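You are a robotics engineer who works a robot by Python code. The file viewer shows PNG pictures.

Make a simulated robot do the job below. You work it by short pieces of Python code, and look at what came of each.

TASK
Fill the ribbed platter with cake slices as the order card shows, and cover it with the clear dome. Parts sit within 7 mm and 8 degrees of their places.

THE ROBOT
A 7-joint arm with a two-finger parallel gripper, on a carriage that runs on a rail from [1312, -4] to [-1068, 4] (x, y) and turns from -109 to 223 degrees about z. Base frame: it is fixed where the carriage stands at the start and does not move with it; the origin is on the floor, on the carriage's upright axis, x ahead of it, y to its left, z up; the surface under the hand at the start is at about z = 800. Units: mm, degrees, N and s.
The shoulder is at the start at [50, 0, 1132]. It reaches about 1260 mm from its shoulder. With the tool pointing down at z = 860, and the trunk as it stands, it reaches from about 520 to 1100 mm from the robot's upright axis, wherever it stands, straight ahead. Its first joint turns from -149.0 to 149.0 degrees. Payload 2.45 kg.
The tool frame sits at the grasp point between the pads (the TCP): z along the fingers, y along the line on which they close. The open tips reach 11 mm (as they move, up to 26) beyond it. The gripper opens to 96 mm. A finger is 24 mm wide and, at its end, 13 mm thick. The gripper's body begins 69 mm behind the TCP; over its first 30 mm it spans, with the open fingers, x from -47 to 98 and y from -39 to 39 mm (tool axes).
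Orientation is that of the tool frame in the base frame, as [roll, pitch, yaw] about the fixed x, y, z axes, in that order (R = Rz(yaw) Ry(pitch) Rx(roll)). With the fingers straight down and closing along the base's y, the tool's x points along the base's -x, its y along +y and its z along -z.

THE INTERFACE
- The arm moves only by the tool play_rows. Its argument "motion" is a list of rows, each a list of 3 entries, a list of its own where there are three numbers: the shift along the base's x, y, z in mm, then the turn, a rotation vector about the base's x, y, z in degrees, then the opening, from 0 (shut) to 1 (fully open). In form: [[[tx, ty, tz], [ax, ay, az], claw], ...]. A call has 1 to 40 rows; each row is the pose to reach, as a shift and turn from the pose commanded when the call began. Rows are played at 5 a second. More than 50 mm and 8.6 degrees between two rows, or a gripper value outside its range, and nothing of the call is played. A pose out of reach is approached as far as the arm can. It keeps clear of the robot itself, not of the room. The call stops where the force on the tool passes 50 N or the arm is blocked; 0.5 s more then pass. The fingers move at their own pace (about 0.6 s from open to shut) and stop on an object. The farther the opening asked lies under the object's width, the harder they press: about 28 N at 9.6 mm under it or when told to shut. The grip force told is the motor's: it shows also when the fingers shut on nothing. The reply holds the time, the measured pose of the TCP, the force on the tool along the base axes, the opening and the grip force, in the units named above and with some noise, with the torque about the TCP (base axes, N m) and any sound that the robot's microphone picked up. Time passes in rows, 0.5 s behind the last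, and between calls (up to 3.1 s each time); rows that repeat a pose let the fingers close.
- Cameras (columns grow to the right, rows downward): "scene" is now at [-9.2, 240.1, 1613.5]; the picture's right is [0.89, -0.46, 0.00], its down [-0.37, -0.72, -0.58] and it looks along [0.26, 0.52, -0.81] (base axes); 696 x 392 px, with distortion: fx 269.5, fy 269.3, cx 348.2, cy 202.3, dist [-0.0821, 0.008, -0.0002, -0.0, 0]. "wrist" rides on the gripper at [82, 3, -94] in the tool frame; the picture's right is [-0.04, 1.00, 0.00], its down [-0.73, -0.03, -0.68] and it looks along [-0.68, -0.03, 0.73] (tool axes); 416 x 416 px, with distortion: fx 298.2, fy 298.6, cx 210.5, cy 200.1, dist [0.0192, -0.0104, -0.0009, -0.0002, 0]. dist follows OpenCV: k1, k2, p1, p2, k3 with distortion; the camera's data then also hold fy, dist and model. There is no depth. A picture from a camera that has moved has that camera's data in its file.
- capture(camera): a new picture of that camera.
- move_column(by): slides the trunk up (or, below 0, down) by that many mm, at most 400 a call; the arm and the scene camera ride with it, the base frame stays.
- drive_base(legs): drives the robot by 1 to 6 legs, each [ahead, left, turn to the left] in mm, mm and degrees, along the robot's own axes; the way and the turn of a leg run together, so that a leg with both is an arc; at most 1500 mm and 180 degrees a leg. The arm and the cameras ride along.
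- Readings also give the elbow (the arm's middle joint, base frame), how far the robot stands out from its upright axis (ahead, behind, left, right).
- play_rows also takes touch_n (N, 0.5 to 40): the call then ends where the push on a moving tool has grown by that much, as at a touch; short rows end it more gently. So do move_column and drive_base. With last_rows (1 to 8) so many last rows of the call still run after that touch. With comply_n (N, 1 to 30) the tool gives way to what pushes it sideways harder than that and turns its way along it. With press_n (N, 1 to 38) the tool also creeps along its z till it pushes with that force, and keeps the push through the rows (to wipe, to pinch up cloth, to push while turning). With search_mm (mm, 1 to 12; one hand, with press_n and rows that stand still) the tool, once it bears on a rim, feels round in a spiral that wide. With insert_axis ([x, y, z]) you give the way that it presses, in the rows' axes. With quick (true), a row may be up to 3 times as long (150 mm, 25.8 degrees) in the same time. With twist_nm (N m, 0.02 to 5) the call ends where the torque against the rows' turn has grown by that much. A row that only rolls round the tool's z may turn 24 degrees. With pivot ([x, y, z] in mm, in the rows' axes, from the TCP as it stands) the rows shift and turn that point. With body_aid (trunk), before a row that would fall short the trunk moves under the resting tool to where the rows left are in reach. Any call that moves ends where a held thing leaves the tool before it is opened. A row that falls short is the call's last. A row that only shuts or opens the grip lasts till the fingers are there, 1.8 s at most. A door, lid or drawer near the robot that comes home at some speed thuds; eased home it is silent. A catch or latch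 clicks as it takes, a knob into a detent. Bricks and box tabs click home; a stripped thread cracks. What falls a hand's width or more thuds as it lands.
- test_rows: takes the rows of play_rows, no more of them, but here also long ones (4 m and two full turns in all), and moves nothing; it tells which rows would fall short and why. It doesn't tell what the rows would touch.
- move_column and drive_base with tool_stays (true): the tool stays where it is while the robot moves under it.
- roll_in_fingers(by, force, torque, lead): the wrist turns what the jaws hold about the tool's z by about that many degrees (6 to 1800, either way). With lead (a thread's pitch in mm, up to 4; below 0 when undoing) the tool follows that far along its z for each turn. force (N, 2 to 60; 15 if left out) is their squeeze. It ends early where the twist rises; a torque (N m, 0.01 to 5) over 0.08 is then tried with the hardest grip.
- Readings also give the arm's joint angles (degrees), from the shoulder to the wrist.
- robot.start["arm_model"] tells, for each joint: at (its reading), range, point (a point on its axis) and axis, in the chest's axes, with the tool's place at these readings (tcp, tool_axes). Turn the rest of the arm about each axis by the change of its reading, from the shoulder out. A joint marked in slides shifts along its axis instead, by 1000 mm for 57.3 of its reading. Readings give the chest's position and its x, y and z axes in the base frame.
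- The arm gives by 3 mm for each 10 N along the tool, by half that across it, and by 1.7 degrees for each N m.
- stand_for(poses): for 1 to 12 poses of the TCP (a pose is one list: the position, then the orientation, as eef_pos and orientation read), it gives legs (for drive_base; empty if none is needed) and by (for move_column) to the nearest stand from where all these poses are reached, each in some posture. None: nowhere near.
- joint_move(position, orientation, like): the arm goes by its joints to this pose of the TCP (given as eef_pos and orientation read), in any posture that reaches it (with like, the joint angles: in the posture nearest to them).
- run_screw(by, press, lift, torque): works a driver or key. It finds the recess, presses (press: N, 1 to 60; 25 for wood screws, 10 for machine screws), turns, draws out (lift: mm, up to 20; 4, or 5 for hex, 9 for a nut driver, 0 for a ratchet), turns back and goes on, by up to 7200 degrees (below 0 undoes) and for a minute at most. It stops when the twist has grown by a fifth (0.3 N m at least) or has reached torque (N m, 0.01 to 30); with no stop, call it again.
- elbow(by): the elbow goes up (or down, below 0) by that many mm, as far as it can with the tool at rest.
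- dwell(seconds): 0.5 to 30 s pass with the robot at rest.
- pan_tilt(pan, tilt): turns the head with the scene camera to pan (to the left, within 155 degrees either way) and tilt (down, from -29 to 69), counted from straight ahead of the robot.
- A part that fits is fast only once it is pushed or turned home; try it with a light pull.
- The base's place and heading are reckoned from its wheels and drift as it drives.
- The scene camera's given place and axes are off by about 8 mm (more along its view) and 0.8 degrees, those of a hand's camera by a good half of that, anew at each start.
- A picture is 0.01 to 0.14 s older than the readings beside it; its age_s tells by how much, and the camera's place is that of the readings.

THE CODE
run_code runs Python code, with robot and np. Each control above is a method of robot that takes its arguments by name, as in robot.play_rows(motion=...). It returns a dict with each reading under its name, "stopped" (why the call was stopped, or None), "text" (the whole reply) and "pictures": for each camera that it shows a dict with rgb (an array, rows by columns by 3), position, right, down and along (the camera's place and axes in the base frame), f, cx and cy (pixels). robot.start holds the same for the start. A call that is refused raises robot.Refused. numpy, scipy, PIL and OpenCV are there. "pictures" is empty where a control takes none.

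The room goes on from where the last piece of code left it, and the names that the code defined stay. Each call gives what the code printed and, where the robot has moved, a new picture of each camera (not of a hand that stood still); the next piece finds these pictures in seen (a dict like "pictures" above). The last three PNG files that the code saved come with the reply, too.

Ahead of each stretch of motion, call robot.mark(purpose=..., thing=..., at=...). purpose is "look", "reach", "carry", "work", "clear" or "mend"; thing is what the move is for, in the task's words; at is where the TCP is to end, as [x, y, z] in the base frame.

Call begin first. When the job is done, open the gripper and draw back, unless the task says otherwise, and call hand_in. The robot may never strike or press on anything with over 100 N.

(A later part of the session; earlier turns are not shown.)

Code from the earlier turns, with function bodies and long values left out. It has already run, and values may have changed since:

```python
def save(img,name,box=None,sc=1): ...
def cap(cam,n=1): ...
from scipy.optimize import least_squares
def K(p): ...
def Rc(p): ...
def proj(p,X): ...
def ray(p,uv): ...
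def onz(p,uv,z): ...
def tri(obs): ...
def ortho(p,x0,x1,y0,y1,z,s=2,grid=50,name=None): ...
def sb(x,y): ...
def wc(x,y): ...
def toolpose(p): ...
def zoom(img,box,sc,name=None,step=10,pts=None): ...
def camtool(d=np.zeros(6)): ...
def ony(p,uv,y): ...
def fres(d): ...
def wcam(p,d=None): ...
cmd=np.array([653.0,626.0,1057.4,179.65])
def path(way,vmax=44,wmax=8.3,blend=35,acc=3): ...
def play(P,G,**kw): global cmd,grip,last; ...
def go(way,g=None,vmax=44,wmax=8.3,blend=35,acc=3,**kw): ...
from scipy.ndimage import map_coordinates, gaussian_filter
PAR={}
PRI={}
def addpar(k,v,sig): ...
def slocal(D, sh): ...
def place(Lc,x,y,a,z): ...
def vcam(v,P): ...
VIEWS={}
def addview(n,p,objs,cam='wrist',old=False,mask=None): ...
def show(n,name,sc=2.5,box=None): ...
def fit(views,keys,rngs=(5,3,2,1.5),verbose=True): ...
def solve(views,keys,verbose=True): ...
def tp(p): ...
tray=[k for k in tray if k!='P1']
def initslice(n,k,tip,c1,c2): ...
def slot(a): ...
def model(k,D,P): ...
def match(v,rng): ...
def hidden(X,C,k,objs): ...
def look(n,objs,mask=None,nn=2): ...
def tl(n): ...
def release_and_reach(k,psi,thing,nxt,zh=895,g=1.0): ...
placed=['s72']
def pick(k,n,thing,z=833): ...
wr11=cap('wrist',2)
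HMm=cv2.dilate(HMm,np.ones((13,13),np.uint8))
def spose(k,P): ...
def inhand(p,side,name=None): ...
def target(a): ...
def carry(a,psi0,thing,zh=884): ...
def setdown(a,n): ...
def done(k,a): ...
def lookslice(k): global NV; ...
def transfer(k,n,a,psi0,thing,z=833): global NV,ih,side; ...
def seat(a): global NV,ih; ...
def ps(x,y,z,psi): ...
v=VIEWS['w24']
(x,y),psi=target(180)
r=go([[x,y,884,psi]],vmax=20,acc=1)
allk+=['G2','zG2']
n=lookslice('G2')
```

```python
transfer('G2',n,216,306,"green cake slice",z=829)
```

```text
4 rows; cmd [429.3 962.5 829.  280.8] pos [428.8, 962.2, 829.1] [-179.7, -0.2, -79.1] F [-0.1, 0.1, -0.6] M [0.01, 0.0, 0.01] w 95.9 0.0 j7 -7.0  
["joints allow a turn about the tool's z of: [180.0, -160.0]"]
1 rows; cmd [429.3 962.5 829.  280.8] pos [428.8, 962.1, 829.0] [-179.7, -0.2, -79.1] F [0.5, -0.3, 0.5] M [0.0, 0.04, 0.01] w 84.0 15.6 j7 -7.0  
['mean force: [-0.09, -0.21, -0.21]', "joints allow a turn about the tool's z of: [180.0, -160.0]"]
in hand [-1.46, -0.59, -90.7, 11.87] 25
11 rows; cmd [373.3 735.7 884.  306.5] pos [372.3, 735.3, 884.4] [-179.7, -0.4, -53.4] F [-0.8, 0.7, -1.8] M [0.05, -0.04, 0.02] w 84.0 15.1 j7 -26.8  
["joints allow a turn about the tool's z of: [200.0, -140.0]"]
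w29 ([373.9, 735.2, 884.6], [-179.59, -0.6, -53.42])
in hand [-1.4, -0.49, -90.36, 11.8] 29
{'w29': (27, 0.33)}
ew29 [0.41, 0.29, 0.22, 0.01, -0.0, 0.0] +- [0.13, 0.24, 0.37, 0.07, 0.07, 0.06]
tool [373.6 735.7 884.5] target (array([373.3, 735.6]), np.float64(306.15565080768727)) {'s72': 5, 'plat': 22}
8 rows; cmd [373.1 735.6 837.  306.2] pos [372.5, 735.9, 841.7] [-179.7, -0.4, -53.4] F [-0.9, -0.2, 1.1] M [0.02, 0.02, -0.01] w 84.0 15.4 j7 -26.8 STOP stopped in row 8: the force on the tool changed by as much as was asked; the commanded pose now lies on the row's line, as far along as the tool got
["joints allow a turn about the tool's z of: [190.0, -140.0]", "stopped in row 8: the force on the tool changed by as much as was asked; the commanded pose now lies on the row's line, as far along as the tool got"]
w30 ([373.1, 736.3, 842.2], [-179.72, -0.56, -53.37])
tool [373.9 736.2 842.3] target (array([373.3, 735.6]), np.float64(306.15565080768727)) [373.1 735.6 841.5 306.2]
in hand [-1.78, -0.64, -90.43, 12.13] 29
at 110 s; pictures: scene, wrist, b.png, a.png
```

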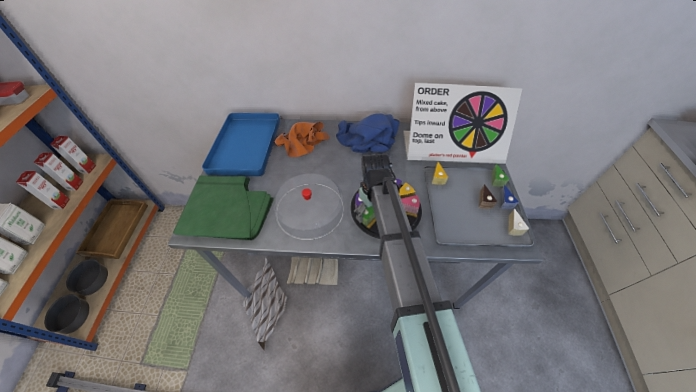

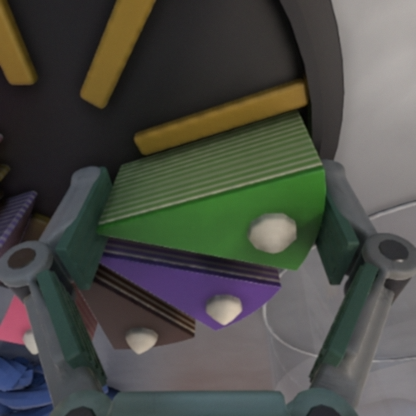

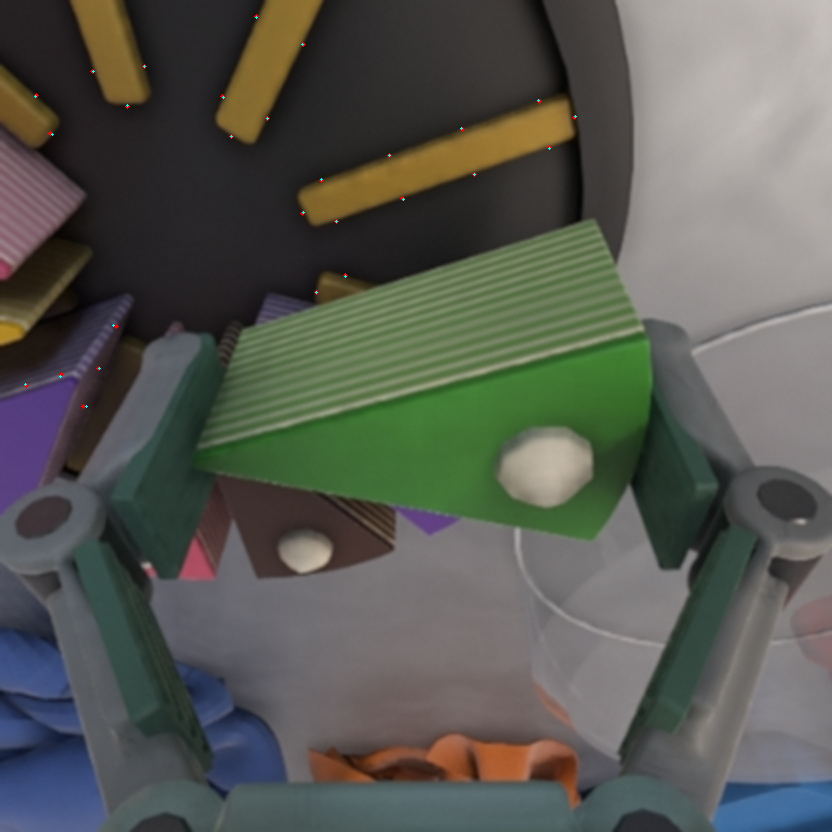

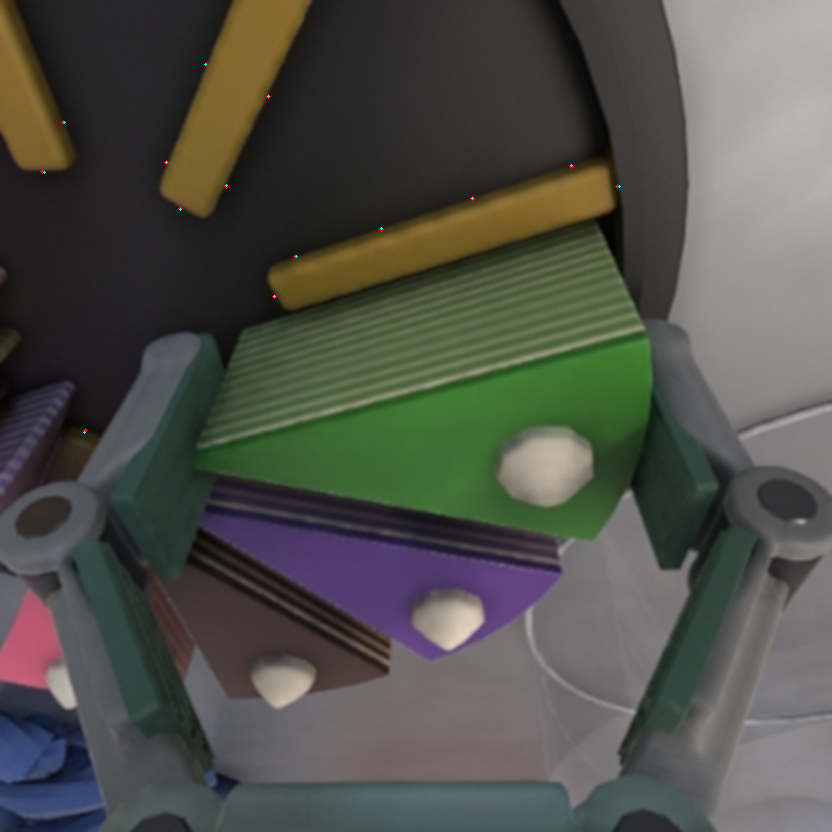

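```python
done('G2',216); allk.append('s216')
release_and_reach('Y2',PAR['Y2'][2]+270,"green cake slice","yellow cake slice",zh=886)
n=lookslice('Y2')
```

```text
1 rows; cmd [373.1 735.6 841.5 306.2] pos [372.5, 735.9, 841.7] [-179.7, -0.5, -53.8] F [-0.1, -0.5, 0.8] M [0.01, 0.01, -0.02] w 96.3 0.1 j7 -26.3  
['mean force: [-0.19, -0.22, 0.39]', "joints allow a turn about the tool's z of: [190.0, -140.0]"]
12 rows; cmd [641.1 938.2 886.  359.2] pos [639.5, 940.0, 887.9] [-179.6, 0.0, -0.6] F [0.1, 0.4, -0.4] M [0.0, 0.02, 0.0] w 96.3 0.1 j7 -98.5  
["joints allow a turn about the tool's z of: [270.0, -70.0]"]
w31 ([640.7, 939.3, 886.9], [-179.44, 0.04, -0.66])
Y2 was [641.1 938.2  89.2] now [640.5 938.5  89.5] points 31 tool [641.4 939.1 887.4] plat [430.1 774.7  -0.2] dW [1.94, 1.33, 8.35, 0.19, 0.28, -0.01]
at 113 s; pictures: scene, wrist, a.png
```

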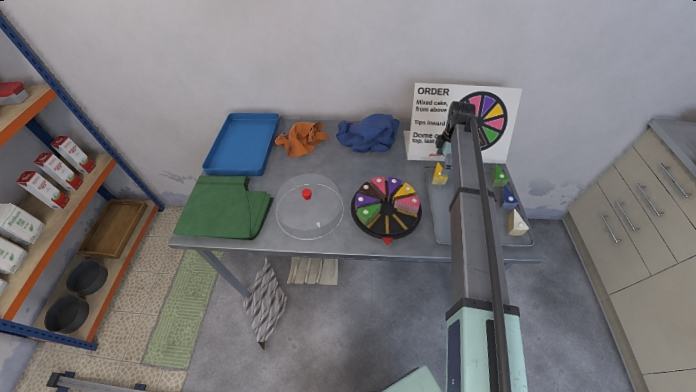

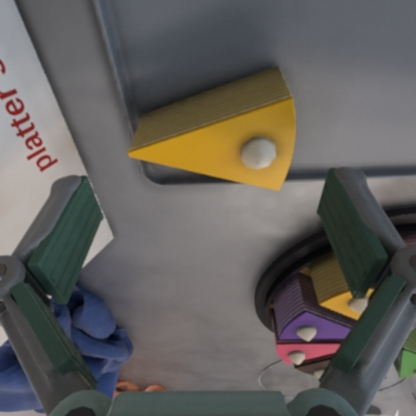

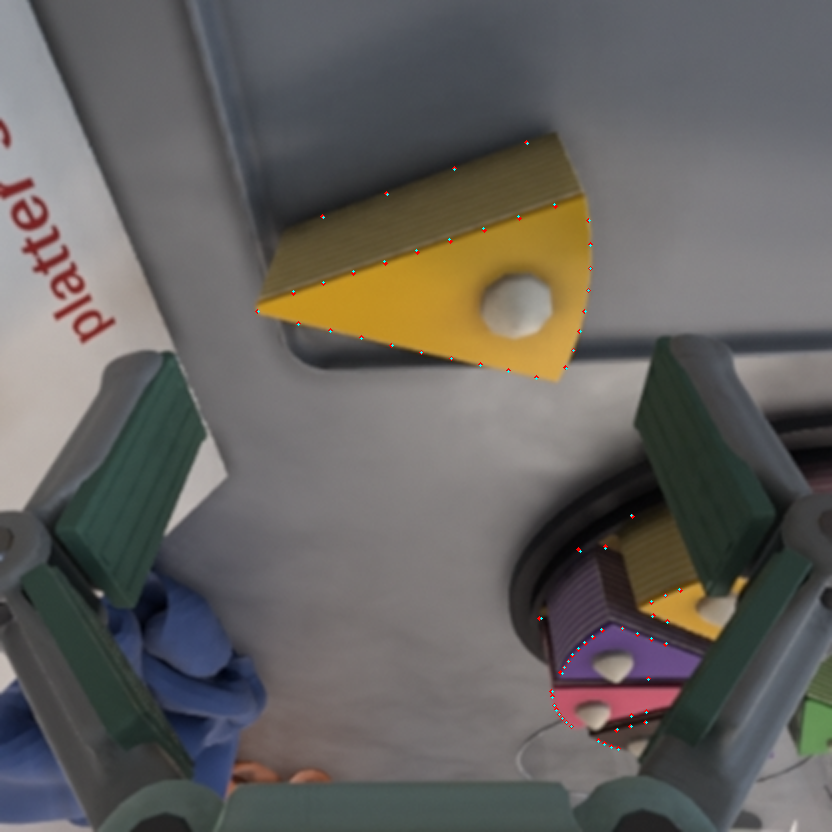

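```python
transfer('Y2',n,252,342,"yellow cake slice")
```

```text
4 rows; cmd [640.3 937.8 833.  359.5] pos [638.2, 938.7, 834.7] [-179.5, 0.0, -0.2] F [-0.2, 0.1, -0.3] M [-0.01, -0.01, 0.03] w 96.3 0.2 j7 -98.9  
["joints allow a turn about the tool's z of: [270.0, -70.0]"]
1 rows; cmd [640.3 937.8 833.  359.5] pos [639.5, 939.4, 833.7] [-179.5, 0.0, -0.2] F [0.2, -0.7, 1.2] M [-0.02, 0.0, 0.01] w 83.8 15.6 j7 -98.9  
['mean force: [-0.08, -0.08, 0.65]', "joints allow a turn about the tool's z of: [270.0, -70.0]"]
in hand [0.15, 0.21, -88.98, 11.37] 24
13 rows; cmd [408.7 709.1 884.  340.8] pos [407.7, 709.1, 884.6] [-179.5, -0.3, -18.9] F [0.0, -0.1, -0.4] M [0.01, -0.02, -0.02] w 83.8 15.2 j7 -64.0  
["joints allow a turn about the tool's z of: [230.0, -100.0]"]
w32 ([407.8, 709.4, 886.7], [-179.55, -0.18, -18.79])
in hand [-1.07, -0.38, -90.74, 11.82] 29
{'w32': (24, 0.26)}
ew32 [0.48, 0.74, 0.74, 0.02, -0.02, 0.01] +- [0.16, 0.24, 0.35, 0.07, 0.07, 0.06]
tool [408.5 709.9 885.8] target (array([407.5, 709.5]), np.float64(342.5442760308552)) {'s0': 5, 'plat': 19}
8 rows; cmd [407.6 708.8 837.  342.5] pos [406.8, 709.2, 842.0] [-179.6, -0.1, -17.2] F [-0.7, -1.1, 1.3] M [0.02, 0.01, -0.01] w 83.8 15.0 j7 -65.4 STOP stopped in row 8: the force on the tool changed by as much as was asked; the commanded pose now lies on the row's line, as far along as the tool got
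["joints allow a turn about the tool's z of: [230.0, -100.0]", "stopped in row 8: the force on the tool changed by as much as was asked; the commanded pose now lies on the row's line, as far along as the tool got"]
w33 ([407.8, 709.7, 842.7], [-179.58, -0.17, -17.34])
tool [408.1 709.6 842.3] target (array([407.5, 709.5]), np.float64(342.5442760308552)) [407.6 708.8 841.8 342.5]
in hand [-1.37, -0.5, -90.79, 12.06] 29
at 122 s; pictures: scene, wrist, b.png, a.png
```

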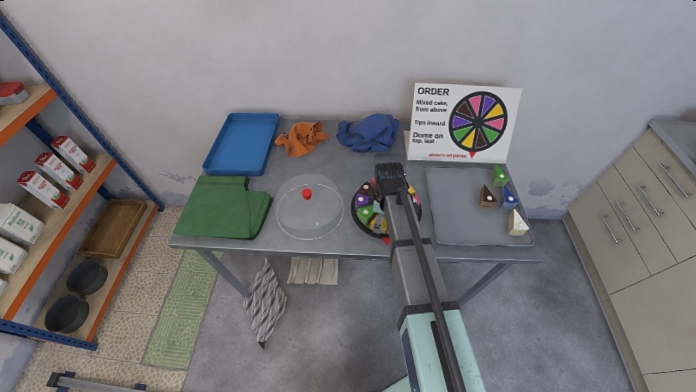

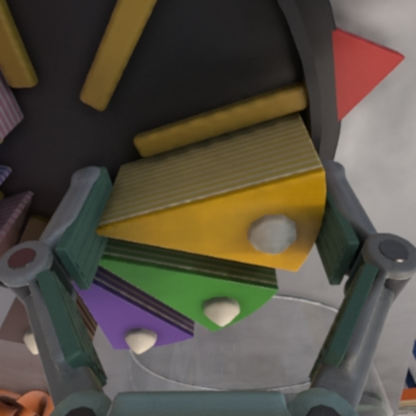

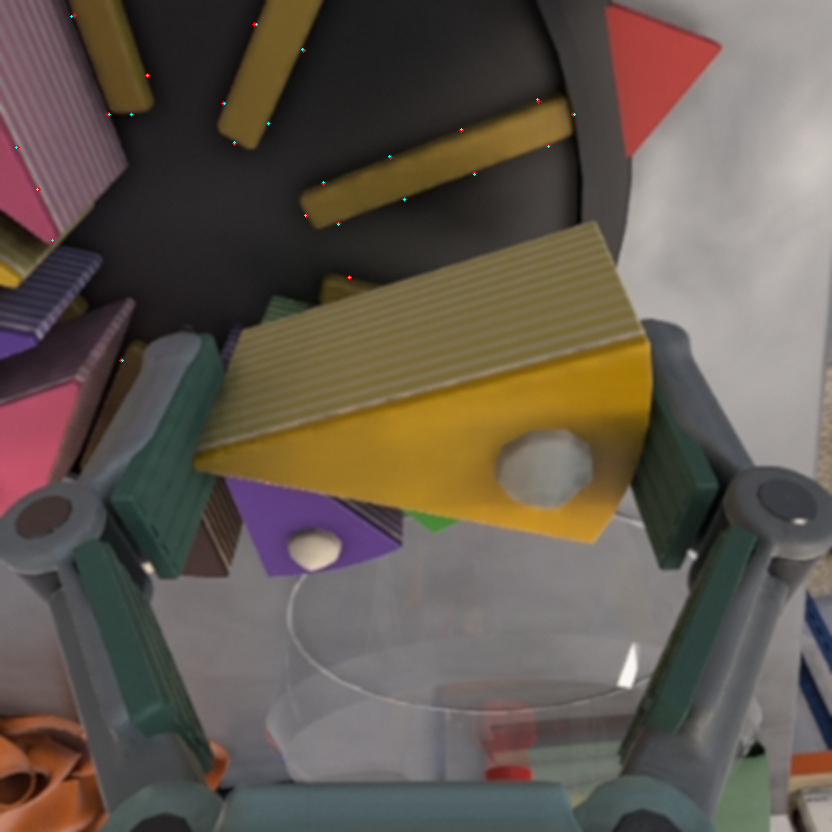

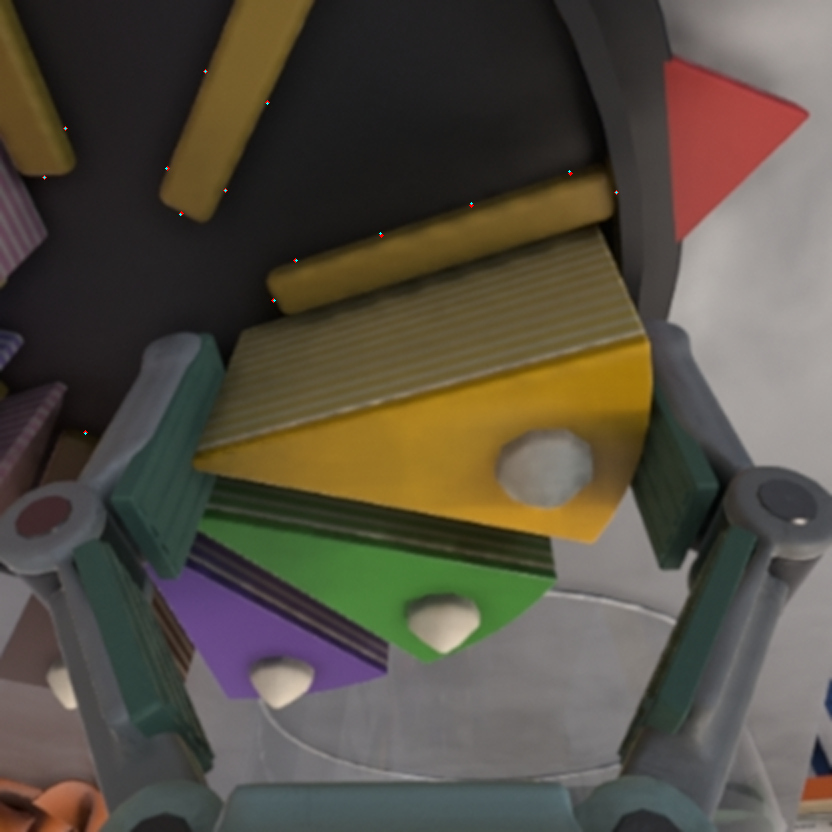

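```python
done('Y2',252); allk.append('s252')
release_and_reach('B2',PAR['B2'][2]+270,"yellow cake slice","brown cake slice",zh=886)
n=lookslice('B2')
```

```text
1 rows; cmd [407.6 708.8 841.8 342.5] pos [406.8, 709.0, 842.8] [-179.7, -0.1, -17.2] F [0.0, 0.2, 0.2] M [-0.01, -0.01, 0.02] w 95.8 0.0 j7 -65.3  
['mean force: [0.33, -0.1, 0.05]', "joints allow a turn about the tool's z of: [230.0, -100.0]"]
14 rows; cmd [800.8 829.8 886.  360.8] pos [800.1, 829.3, 886.9] [-179.8, -0.3, 1.0] F [0.9, 0.7, -0.3] M [0.02, 0.0, 0.0] w 95.8 0.1 j7 -111.8  
["joints allow a turn about the tool's z of: [280.0, -60.0]"]
w34 ([800.3, 829.0, 887.3], [-179.85, -0.29, 1.09])
B2 was [800.8 829.8  90.8] now [800.8 829.9  90.5] points 29 tool [800.1 828.9 886.6] plat [430.  774.6  -0.2] dW [2.0, 1.3, 8.34, 0.19, 0.28, -0.02]
at 126 s; pictures: scene, wrist, a.png
```

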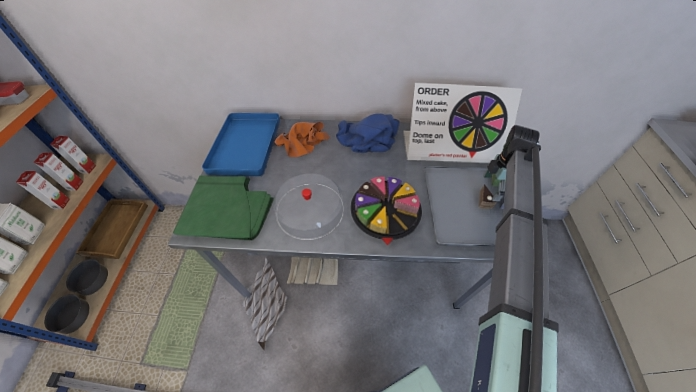

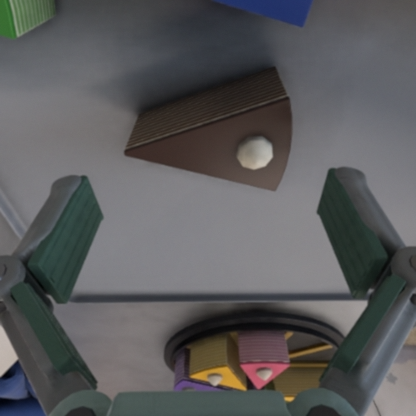

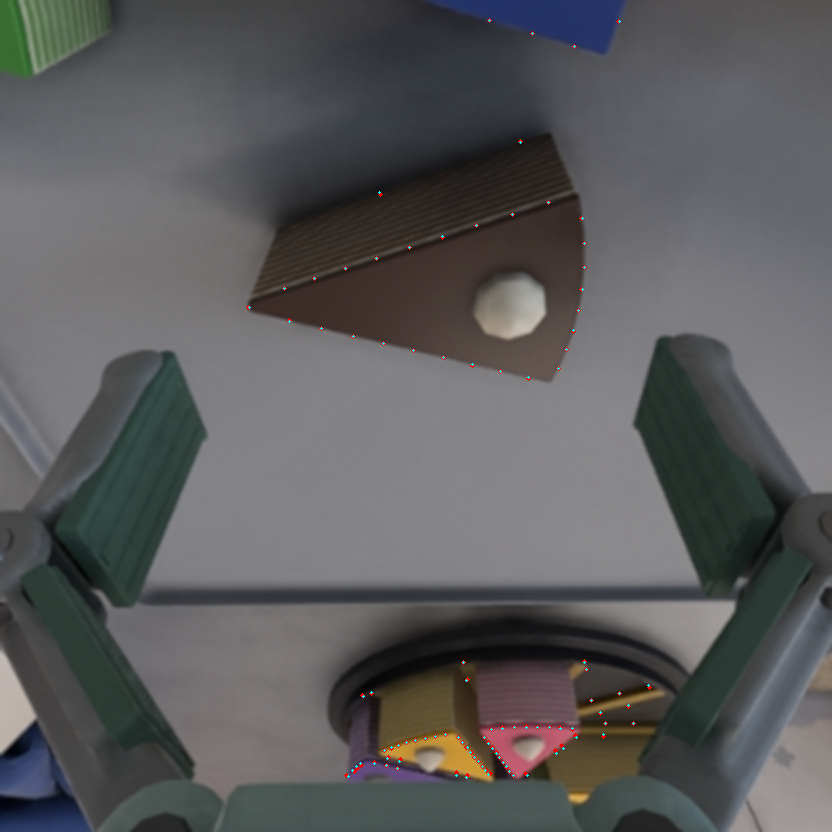

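```python
transfer('B2',n,288,378,"brown cake slice")
```

```text
4 rows; cmd [801.3 830.6 833.  360.5] pos [799.1, 830.3, 834.0] [-180.0, -0.4, 0.5] F [0.4, 0.6, -0.1] M [0.02, 0.02, 0.03] w 95.8 0.1 j7 -111.2  
["joints allow a turn about the tool's z of: [280.0, -60.0]"]
1 rows; cmd [801.3 830.6 833.  360.5] pos [799.1, 830.3, 834.1] [-179.9, -0.4, 0.5] F [0.6, -0.1, 0.2] M [0.05, -0.01, 0.0] w 84.1 15.1 j7 -111.2  
['mean force: [-0.07, 0.23, 0.1]', "joints allow a turn about the tool's z of: [280.0, -60.0]"]
in hand [-1.58, -0.41, -90.09, 11.72] 25
14 rows; cmd [449.6 708.4 884.  377.9] pos [448.2, 710.5, 883.7] [-179.7, 0.0, 18.0] F [-0.5, -0.3, -0.2] M [0.03, 0.04, 0.02] w 84.1 15.5 j7 -104.3  
["joints allow a turn about the tool's z of: [270.0, -60.0]"]
w35 ([449.7, 709.7, 883.0], [-179.55, 0.04, 17.92])
in hand [-1.69, -0.5, -90.09, 11.87] 28
{'w35': (36, 0.23)}
ew35 [0.02, -0.43, -0.51, 0.02, -0.02, 0.05] +- [0.23, 0.14, 0.32, 0.07, 0.07, 0.05]
tool [449.2 709.1 883. ] target (array([449.5, 708.4]), np.float64(377.90069182597813)) {'s144': 11, 's0': 12, 'plat': 13}
8 rows; cmd [449.9 707.9 837.  377.9] pos [448.2, 708.6, 842.8] [-179.7, 0.0, 17.9] F [0.4, 0.0, -0.4] M [-0.03, -0.02, 0.01] w 84.1 15.0 j7 -104.2 STOP stopped in row 8: the force on the tool changed by as much as was asked; the commanded pose now lies on the row's line, as far along as the tool got
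["joints allow a turn about the tool's z of: [270.0, -60.0]", "stopped in row 8: the force on the tool changed by as much as was asked; the commanded pose now lies on the row's line, as far along as the tool got"]
w36 ([450.8, 708.5, 841.9], [-179.58, -0.01, 17.89])
tool [449.3 708.  841.5] target (array([449.5, 708.4]), np.float64(377.90069182597813)) [449.9 707.9 841.9 377.9]
in hand [-1.74, -0.71, -90.04, 12.24] 28
at 136 s; pictures: scene, wrist, b.png, a.png
```

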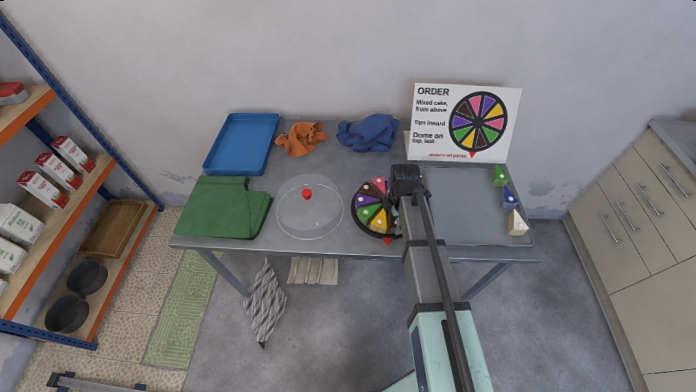

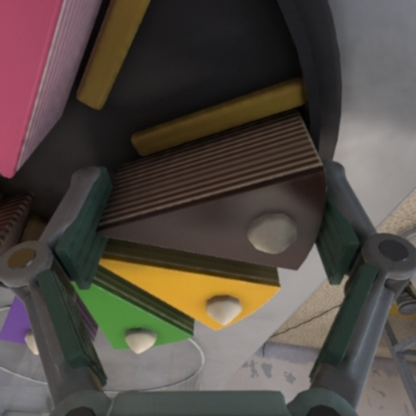

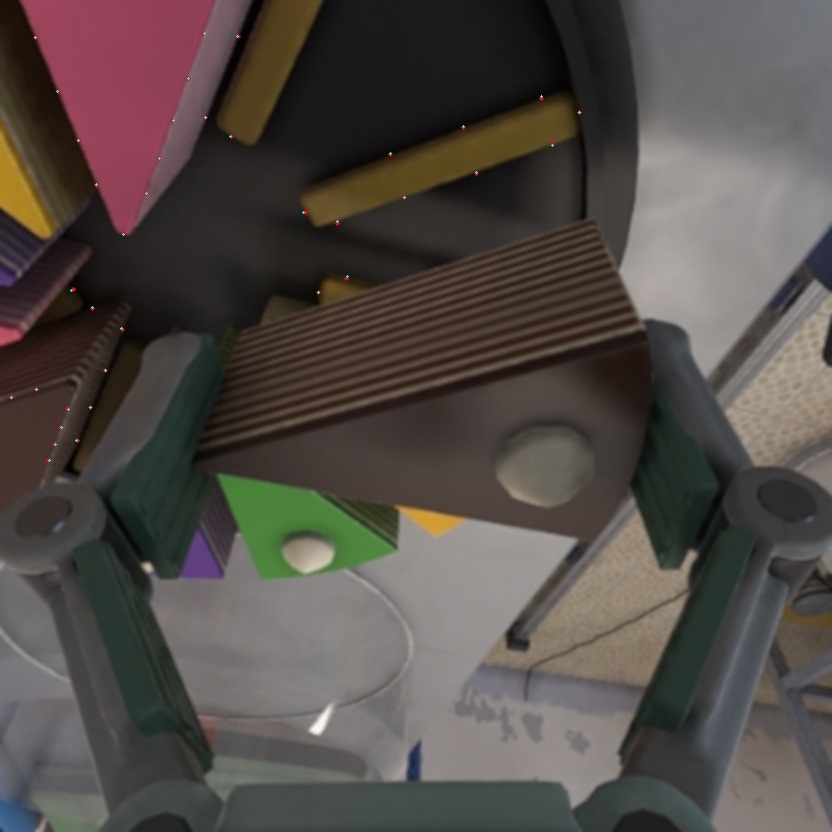

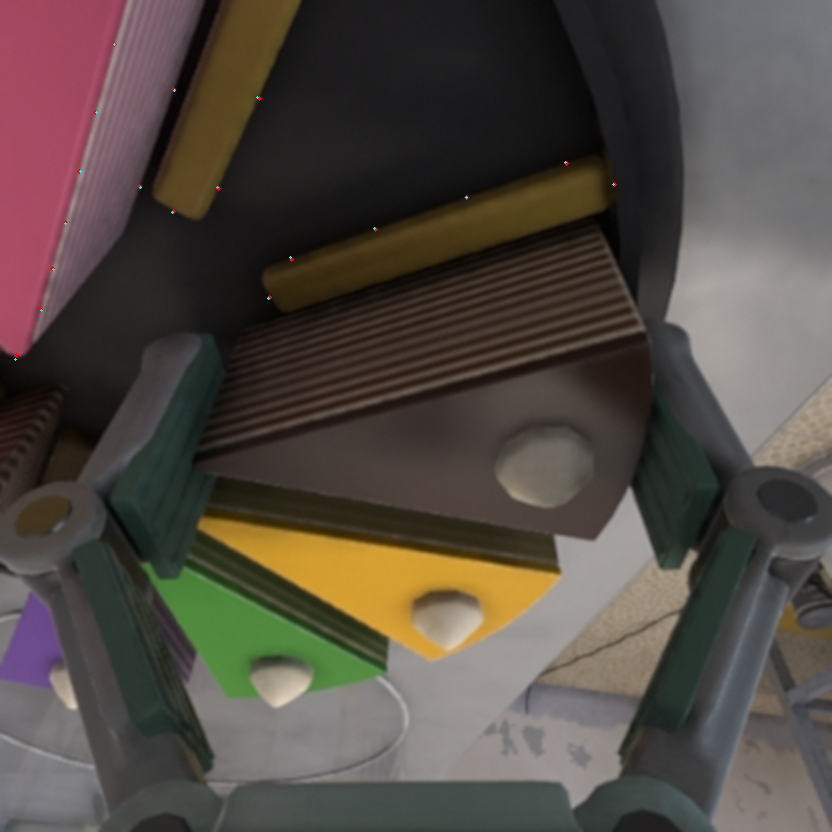

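```python
done('B2',288); allk.append('s288')
release_and_reach('G1',PAR['G1'][2]+270,"brown cake slice","green cake slice",zh=886)
n=lookslice('G1')
for k in placed: print(k,PAR[k]-np.r_[slot(int(k[1:])),int(k[1:])+180])
```

```text
1 rows; cmd [449.9 707.9 841.9 377.9] pos [448.3, 708.6, 842.7] [-179.7, 0.0, 17.9] F [-1.0, 0.6, 0.6] M [-0.03, 0.02, 0.01] w 95.9 0.0 j7 -104.2  
['mean force: [0.23, 0.16, 0.11]', "joints allow a turn about the tool's z of: [270.0, -60.0]"]
16 rows; cmd [879.2 940.5 886.  360.8] pos [877.3, 940.0, 886.6] [-179.7, -0.1, 1.3] F [-0.1, 0.5, 0.1] M [0.02, 0.02, -0.03] w 95.9 0.0 j7 -113.9  
["joints allow a turn about the tool's z of: [280.0, -50.0]"]
w37 ([878.8, 941.7, 886.5], [-179.66, -0.19, 1.08])
G1 was [879.2 940.5  90.8] now [879.6 940.5  90.4] points 31 tool [877.9 940.4 886.5] plat [430.  774.6  -0.2] dW [2.01, 1.31, 8.27, 0.18, 0.28, -0.02]
s72 [-0.3 -0.3  2. ]
s108 [2.8 1.8 0.7]
s36 [-0.1  0.5 -0.5]
s144 [ 0.5 -0.2 -0. ]
s0 [-0.   0.4  0. ]
s180 [0.1 0.3 0. ]
s216 [0.1 0.2 0. ]
s252 [0.1 0.1 0. ]
s288 [ 0. -0.  0.]
at 140 s; pictures: scene, wrist, a.png
```

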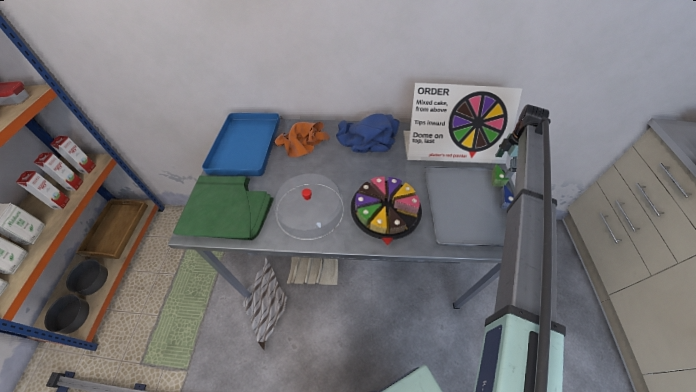

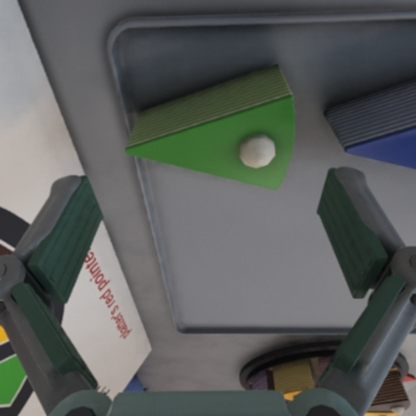

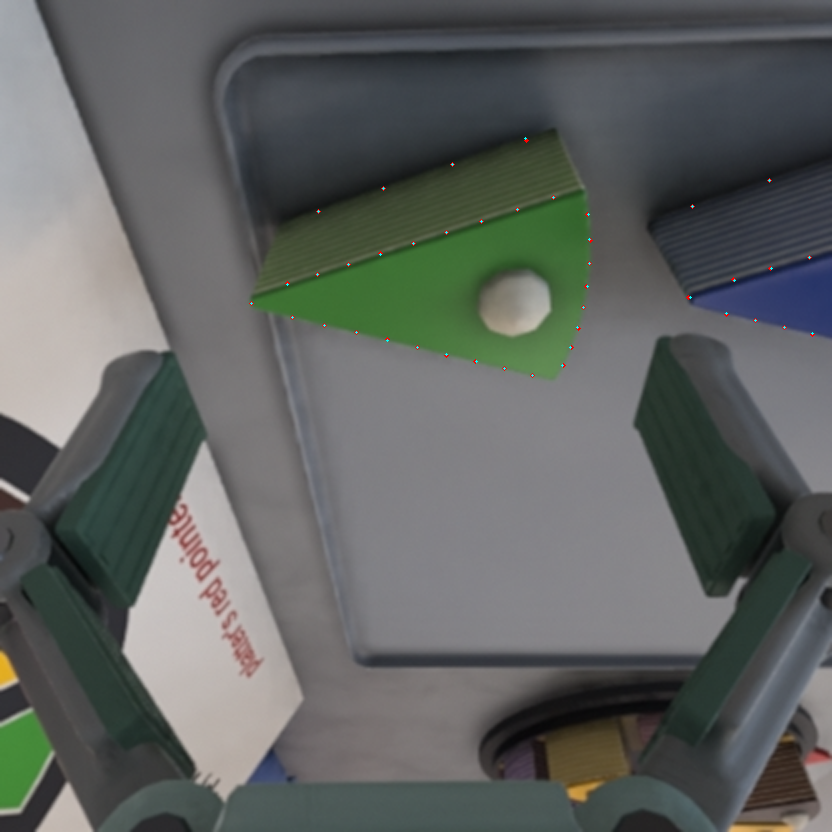

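```python
PAR['s108']=np.r_[slot(108),288]; PAR['s72']=np.r_[slot(72),252]
transfer('G1',n,324,414,"green cake slice")
```

```text
4 rows; cmd [880.6 940.6 833.  360.4] pos [878.3, 940.7, 832.8] [-179.8, 0.0, 0.7] F [0.4, 0.4, 0.0] M [-0.02, 0.0, -0.02] w 95.9 0.1 j7 -113.5  
["joints allow a turn about the tool's z of: [280.0, -50.0]"]
1 rows; cmd [880.6 940.6 833.  360.4] pos [878.3, 940.7, 833.0] [-179.9, -0.1, 0.7] F [0.2, 0.3, 0.5] M [-0.04, 0.01, 0.05] w 84.0 14.9 j7 -113.5  
['mean force: [-0.39, 0.22, 0.5]', "joints allow a turn about the tool's z of: [280.0, -50.0]"]
in hand [-0.88, -0.18, -90.36, 12.38] 29
16 rows; cmd [485.1 733.2 884.  414.2] pos [483.4, 733.2, 884.9] [-179.5, 0.1, 54.3] F [-0.6, -0.3, -0.6] M [-0.03, 0.04, 0.02] w 84.0 14.8 j7 -143.8  
["joints allow a turn about the tool's z of: [310.0, -20.0]"]
w38 ([484.7, 733.0, 885.3], [-179.54, 0.01, 54.29])
in hand [-1.09, -0.26, -90.4, 12.53] 27
{'w38': (37, 0.33)}
ew38 [0.4, -0.22, 0.88, 0.01, 0.01, -0.02] +- [0.12, 0.08, 0.19, 0.07, 0.07, 0.05]
tool [484.8 732.9 885.6] target (array([485., 733.]), np.float64(414.1983995402164)) {'s36': 10, 's0': 18, 's180': 9}
8 rows; cmd [485.3 733.2 837.  414.2] pos [483.7, 733.6, 841.6] [-179.6, 0.1, 54.4] F [-0.7, 0.0, 0.5] M [-0.01, -0.02, 0.0] w 84.0 15.4 j7 -143.8 STOP stopped in row 8: the force on the tool changed by as much as was asked; the commanded pose now lies on the row's line, as far along as the tool got
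["joints allow a turn about the tool's z of: [310.0, -20.0]", "stopped in row 8: the force on the tool changed by as much as was asked; the commanded pose now lies on the row's line, as far along as the tool got"]
w39 ([485.1, 733.0, 841.1], [-179.57, -0.03, 54.31])
tool [484.8 733.  842. ] target (array([485., 733.]), np.float64(414.1983995402164)) [485.3 733.2 840.8 414.2]
in hand [-0.91, -0.32, -90.38, 12.73] 25
at 150 s; pictures: scene, wrist, b.png, a.png
```

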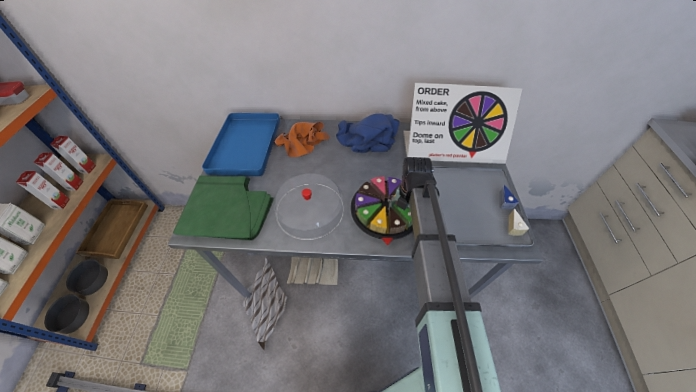

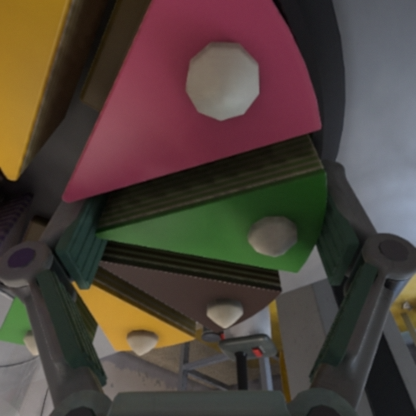

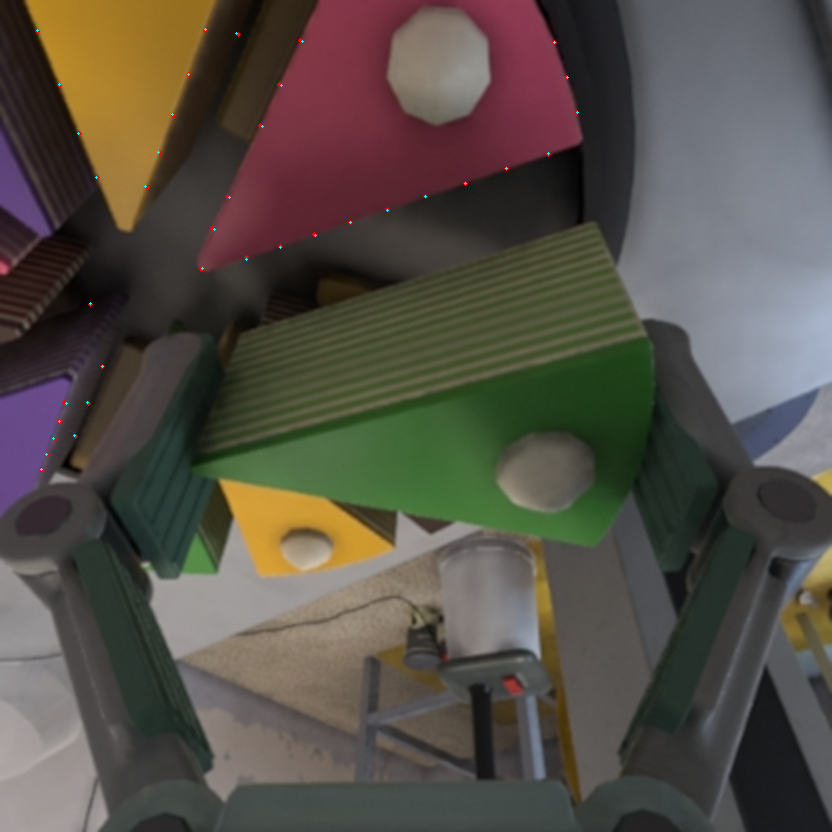

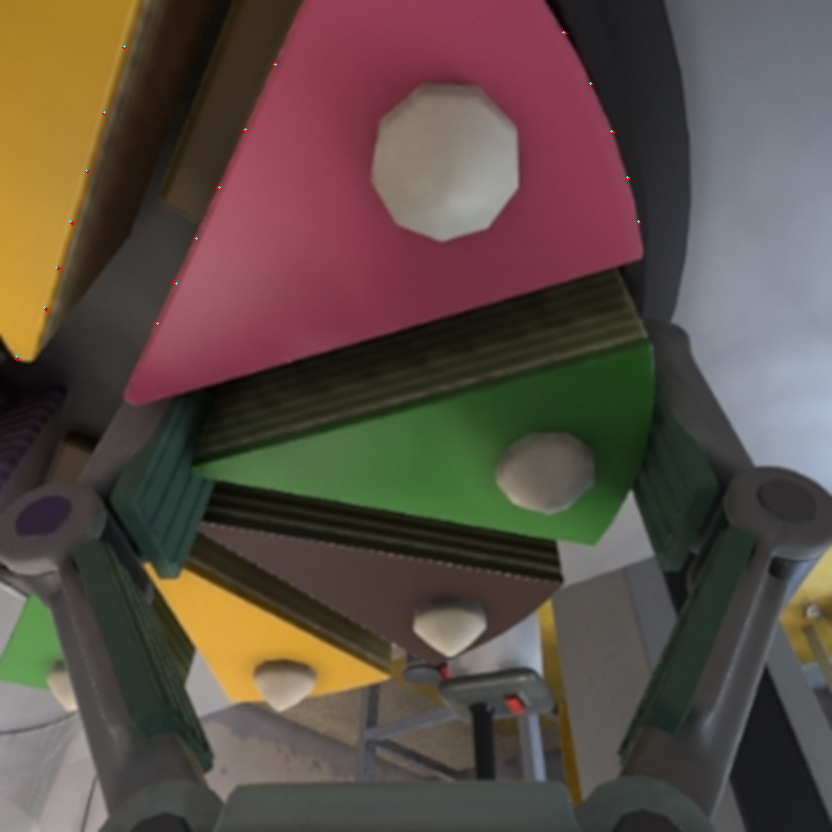

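```python
def circ(x,y,R,z,n=120):
    a=np.linspace(0,2*np.pi,n,endpoint=False); return np.c_[x+R*np.cos(a),y+R*np.sin(a),np.full(n,z)]
def ridge(v,q,rng):
    c=vcam(v,PAR); X=circ(*q); uv=proj(c,X); tg=np.roll(uv,-1,0)-np.roll(uv,1,0); tg/=np.linalg.norm(tg,axis=1)[:,None]; n=np.c_[-tg[:,1],tg[:,0]]
    cc=(X-c['position'])@Rc(c).T; Hh,Ww=v['mask'].shape
    ok=(cc[:,2]>0)&(np.hypot(cc[:,0],cc[:,1])<1.3*cc[:,2])&(uv[:,0]>4)&(uv[:,0]<Ww-5)&(uv[:,1]>4)&(uv[:,1]<Hh-5)
    ok[ok]&=v['mask'][uv[ok,1].astype(int),uv[ok,0].astype(int)]==0
    ts=np.arange(-rng-3,rng+3.01,.2); S=uv[:,None]+n[:,None]*ts[None,:,None]
    pr=map_coordinates(v['im'].mean(0),[S[...,1],S[...,0]],order=1,mode='nearest')
    g=gaussian_filter(pr,(0,2))-gaussian_filter(pr,(0,10)); g[:,:15]=0; g[:,-15:]=0
    ok&=g.max(1)>3
    return c,ok,(uv+n*ts[g.argmax(1)][:,None])[ok],n[ok]
q=np.array([154,760,122,801.])
for rg in(5,3,2):
    M=[ridge(VIEWS[m],q,rg) for m in('w7','w8','w24','w26','w29','w32','w35')]
    o=least_squares(lambda q:np.concatenate([((proj(c,circ(*q))[ok]-u)*nn).sum(1) for c,ok,u,nn in M]),q,loss='cauchy',f_scale=.5); q=o.x
print(q,len(o.fun),np.median(np.abs(o.fun))); dome=q.copy()
c=vcam(VIEWS['w7'],PAR)
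for u in [(930,915),(983,910),(931,958),(1018,953),(942,985),(1027,980),(985,982)]:
    d=ray(c,[wc(*u)])[0]; t=((q[:2]-c['position'][:2])@d[:2])/(d[:2]@d[:2]); X=c['position']+t*d; print(u,X,np.linalg.norm(X[:2]-q[:2]))
# platter profile
for m,us in(('w7',[(333,150),(329,150),(310,150),(298,150),(273,150)]),('w9',[(265,250),(255,250),(228,250),(205,250),(176,220)]),('w12',[(716,200),(738,200),(782,200)])):
    c=vcam(VIEWS[m],PAR)
    for z in(813,821): print(m,z,np.linalg.norm(onz(c,[wc(*u) for u in us],z)[:,:2]-PAR['plat'][:2],axis=1))
g=lambda im:(255*(im/255)**.5).astype(np.uint8)
zoom(g(VIEWS['w7']['p']['rgb']),(250,220,416,416),5,'a.png',0); zoom(g(wr11['rgb']),(150,300,416,400),4,'b.png',0); zoom(g(VIEWS['w9']['p']['rgb']),(40,0,200,180),5,'c.png',0)
```

```text
[153.6 760.6 122.  801.2] 64 0.21087667611022787
(930, 915) [152.8 768.8 874.8] 8.280955924532273
(983, 910) [155.4 748.9 876.1] 11.813986203111217
(931, 958) [152.4 774.2 890.2] 13.679566919272176
(1018, 953) [156.6 743.2 892.7] 17.590448365547843
(942, 985) [152.4 773.7 899.7] 13.176325652418424
(1027, 980) [156.4 744.1 901.8] 16.71191766303361
(985, 982) [153.9 758.3 900.5] 2.2874292214754686
w7 813 [113.7 114.6 118.7 121.3 126.8]
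w7 821 [112.4 113.3 117.2 119.7 124.9]
w9 813 [112.6 114.1 118.2 121.7 125.8]
w9 821 [110.8 112.2 115.9 119.1 123.1]
w12 813 [113.4 117.8 126.7]
w12 821 [112.3 116.4 124.8]
at 150 s; pictures: a.png, b.png, c.png
```

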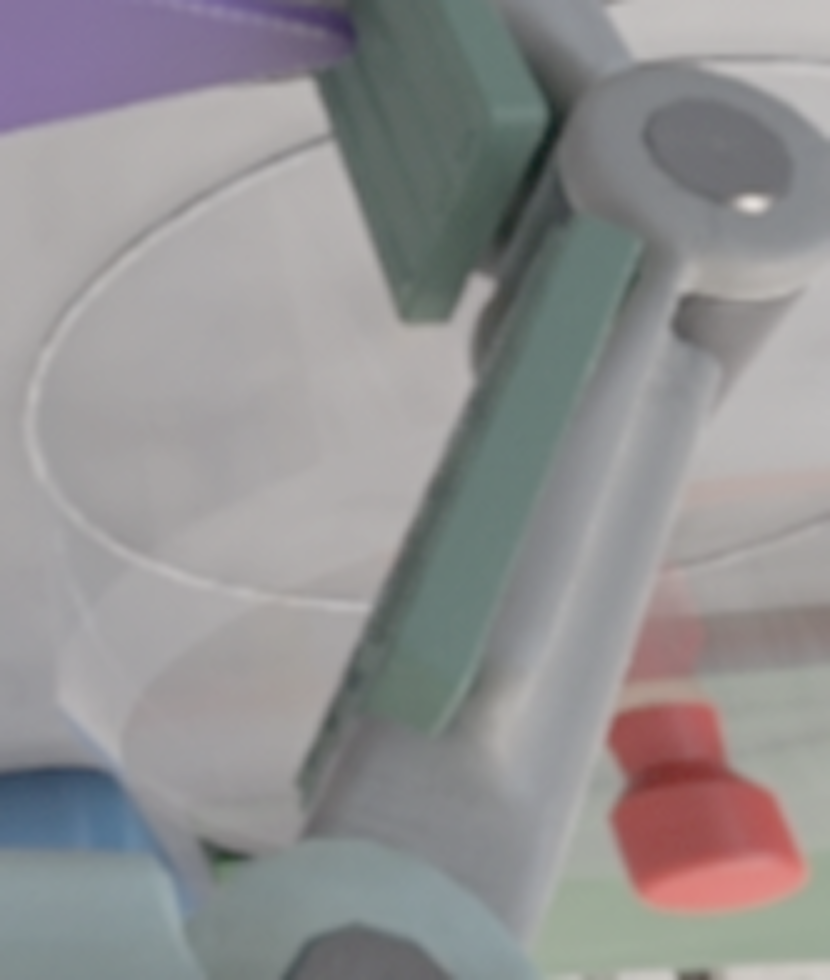

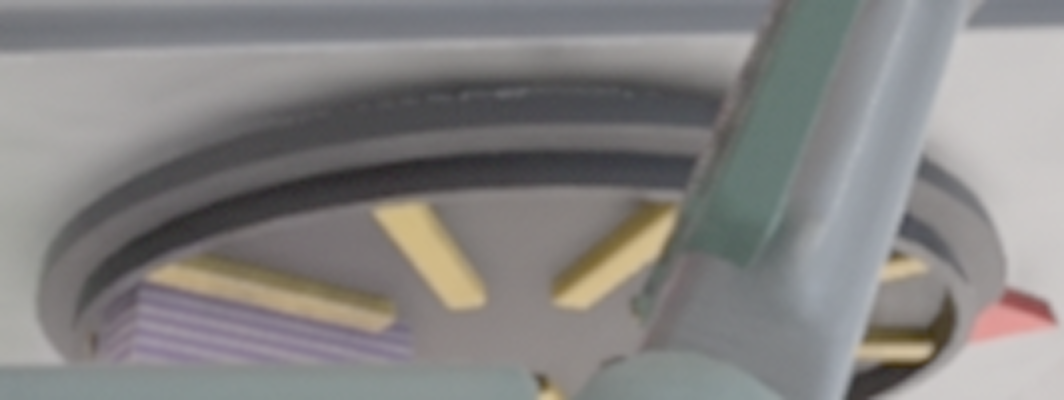

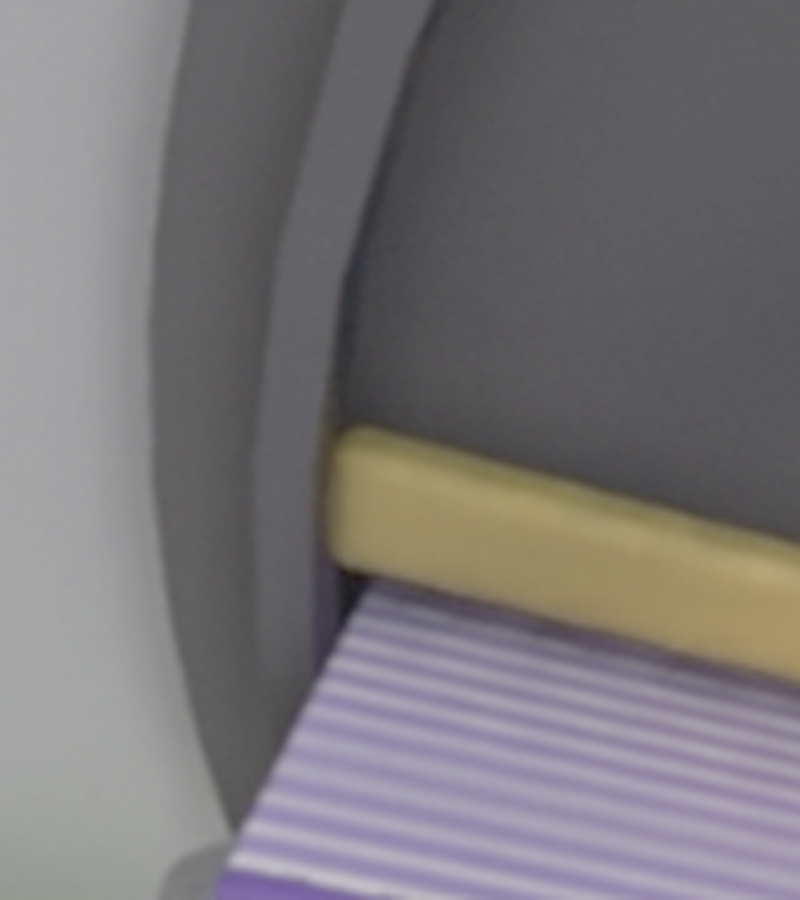

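```python
done('G1',324); allk.append('s324')
robot.mark(purpose="clear",thing="green cake slice",at=[float(cmd[0]),float(cmd[1]),930])
play([cmd],[1.0])
robot.mark(purpose="reach",thing="clear dome",at=[154,759.5,905])
P=path([[cmd[0],cmd[1],945,cmd[3]],[154.5,759.5,972,cmd[3]],[154.5,759.5,950,cmd[3]]],blend=40)
G=np.interp(np.arange(len(P)),[4,len(P)-4],[1,0.6])
play(P,G)
v=look('w40',[]); save(v['p']['rgb'],'a.png',None,2.5)
sc=cap('scene',3); save(sc['rgb'],'b.png',(335,75,535,255),5)
```

```text
1 rows; cmd [485.3 733.2 840.8 414.2] pos [483.8, 733.6, 841.6] [-179.6, 0.1, 54.4] F [-0.6, 0.4, -1.4] M [0.02, 0.01, 0.0] w 95.8 0.0 j7 -143.7  
['mean force: [0.08, -0.06, 0.32]', "joints allow a turn about the tool's z of: [310.0, -20.0]"]
13 rows; cmd [154.5 759.5 950.  414.2] pos [151.5, 758.5, 950.0] [-179.6, 0.0, 54.4] F [0.2, 0.3, 0.3] M [0.0, 0.01, 0.02] w 57.2 0.0 j7 -119.5  
["joints allow a turn about the tool's z of: [290.0, -50.0]"]
w40 ([152.8, 760.2, 951.1], [-179.55, -0.05, 54.38])
at 154 s; pictures: scene, wrist, a.png, b.png
```

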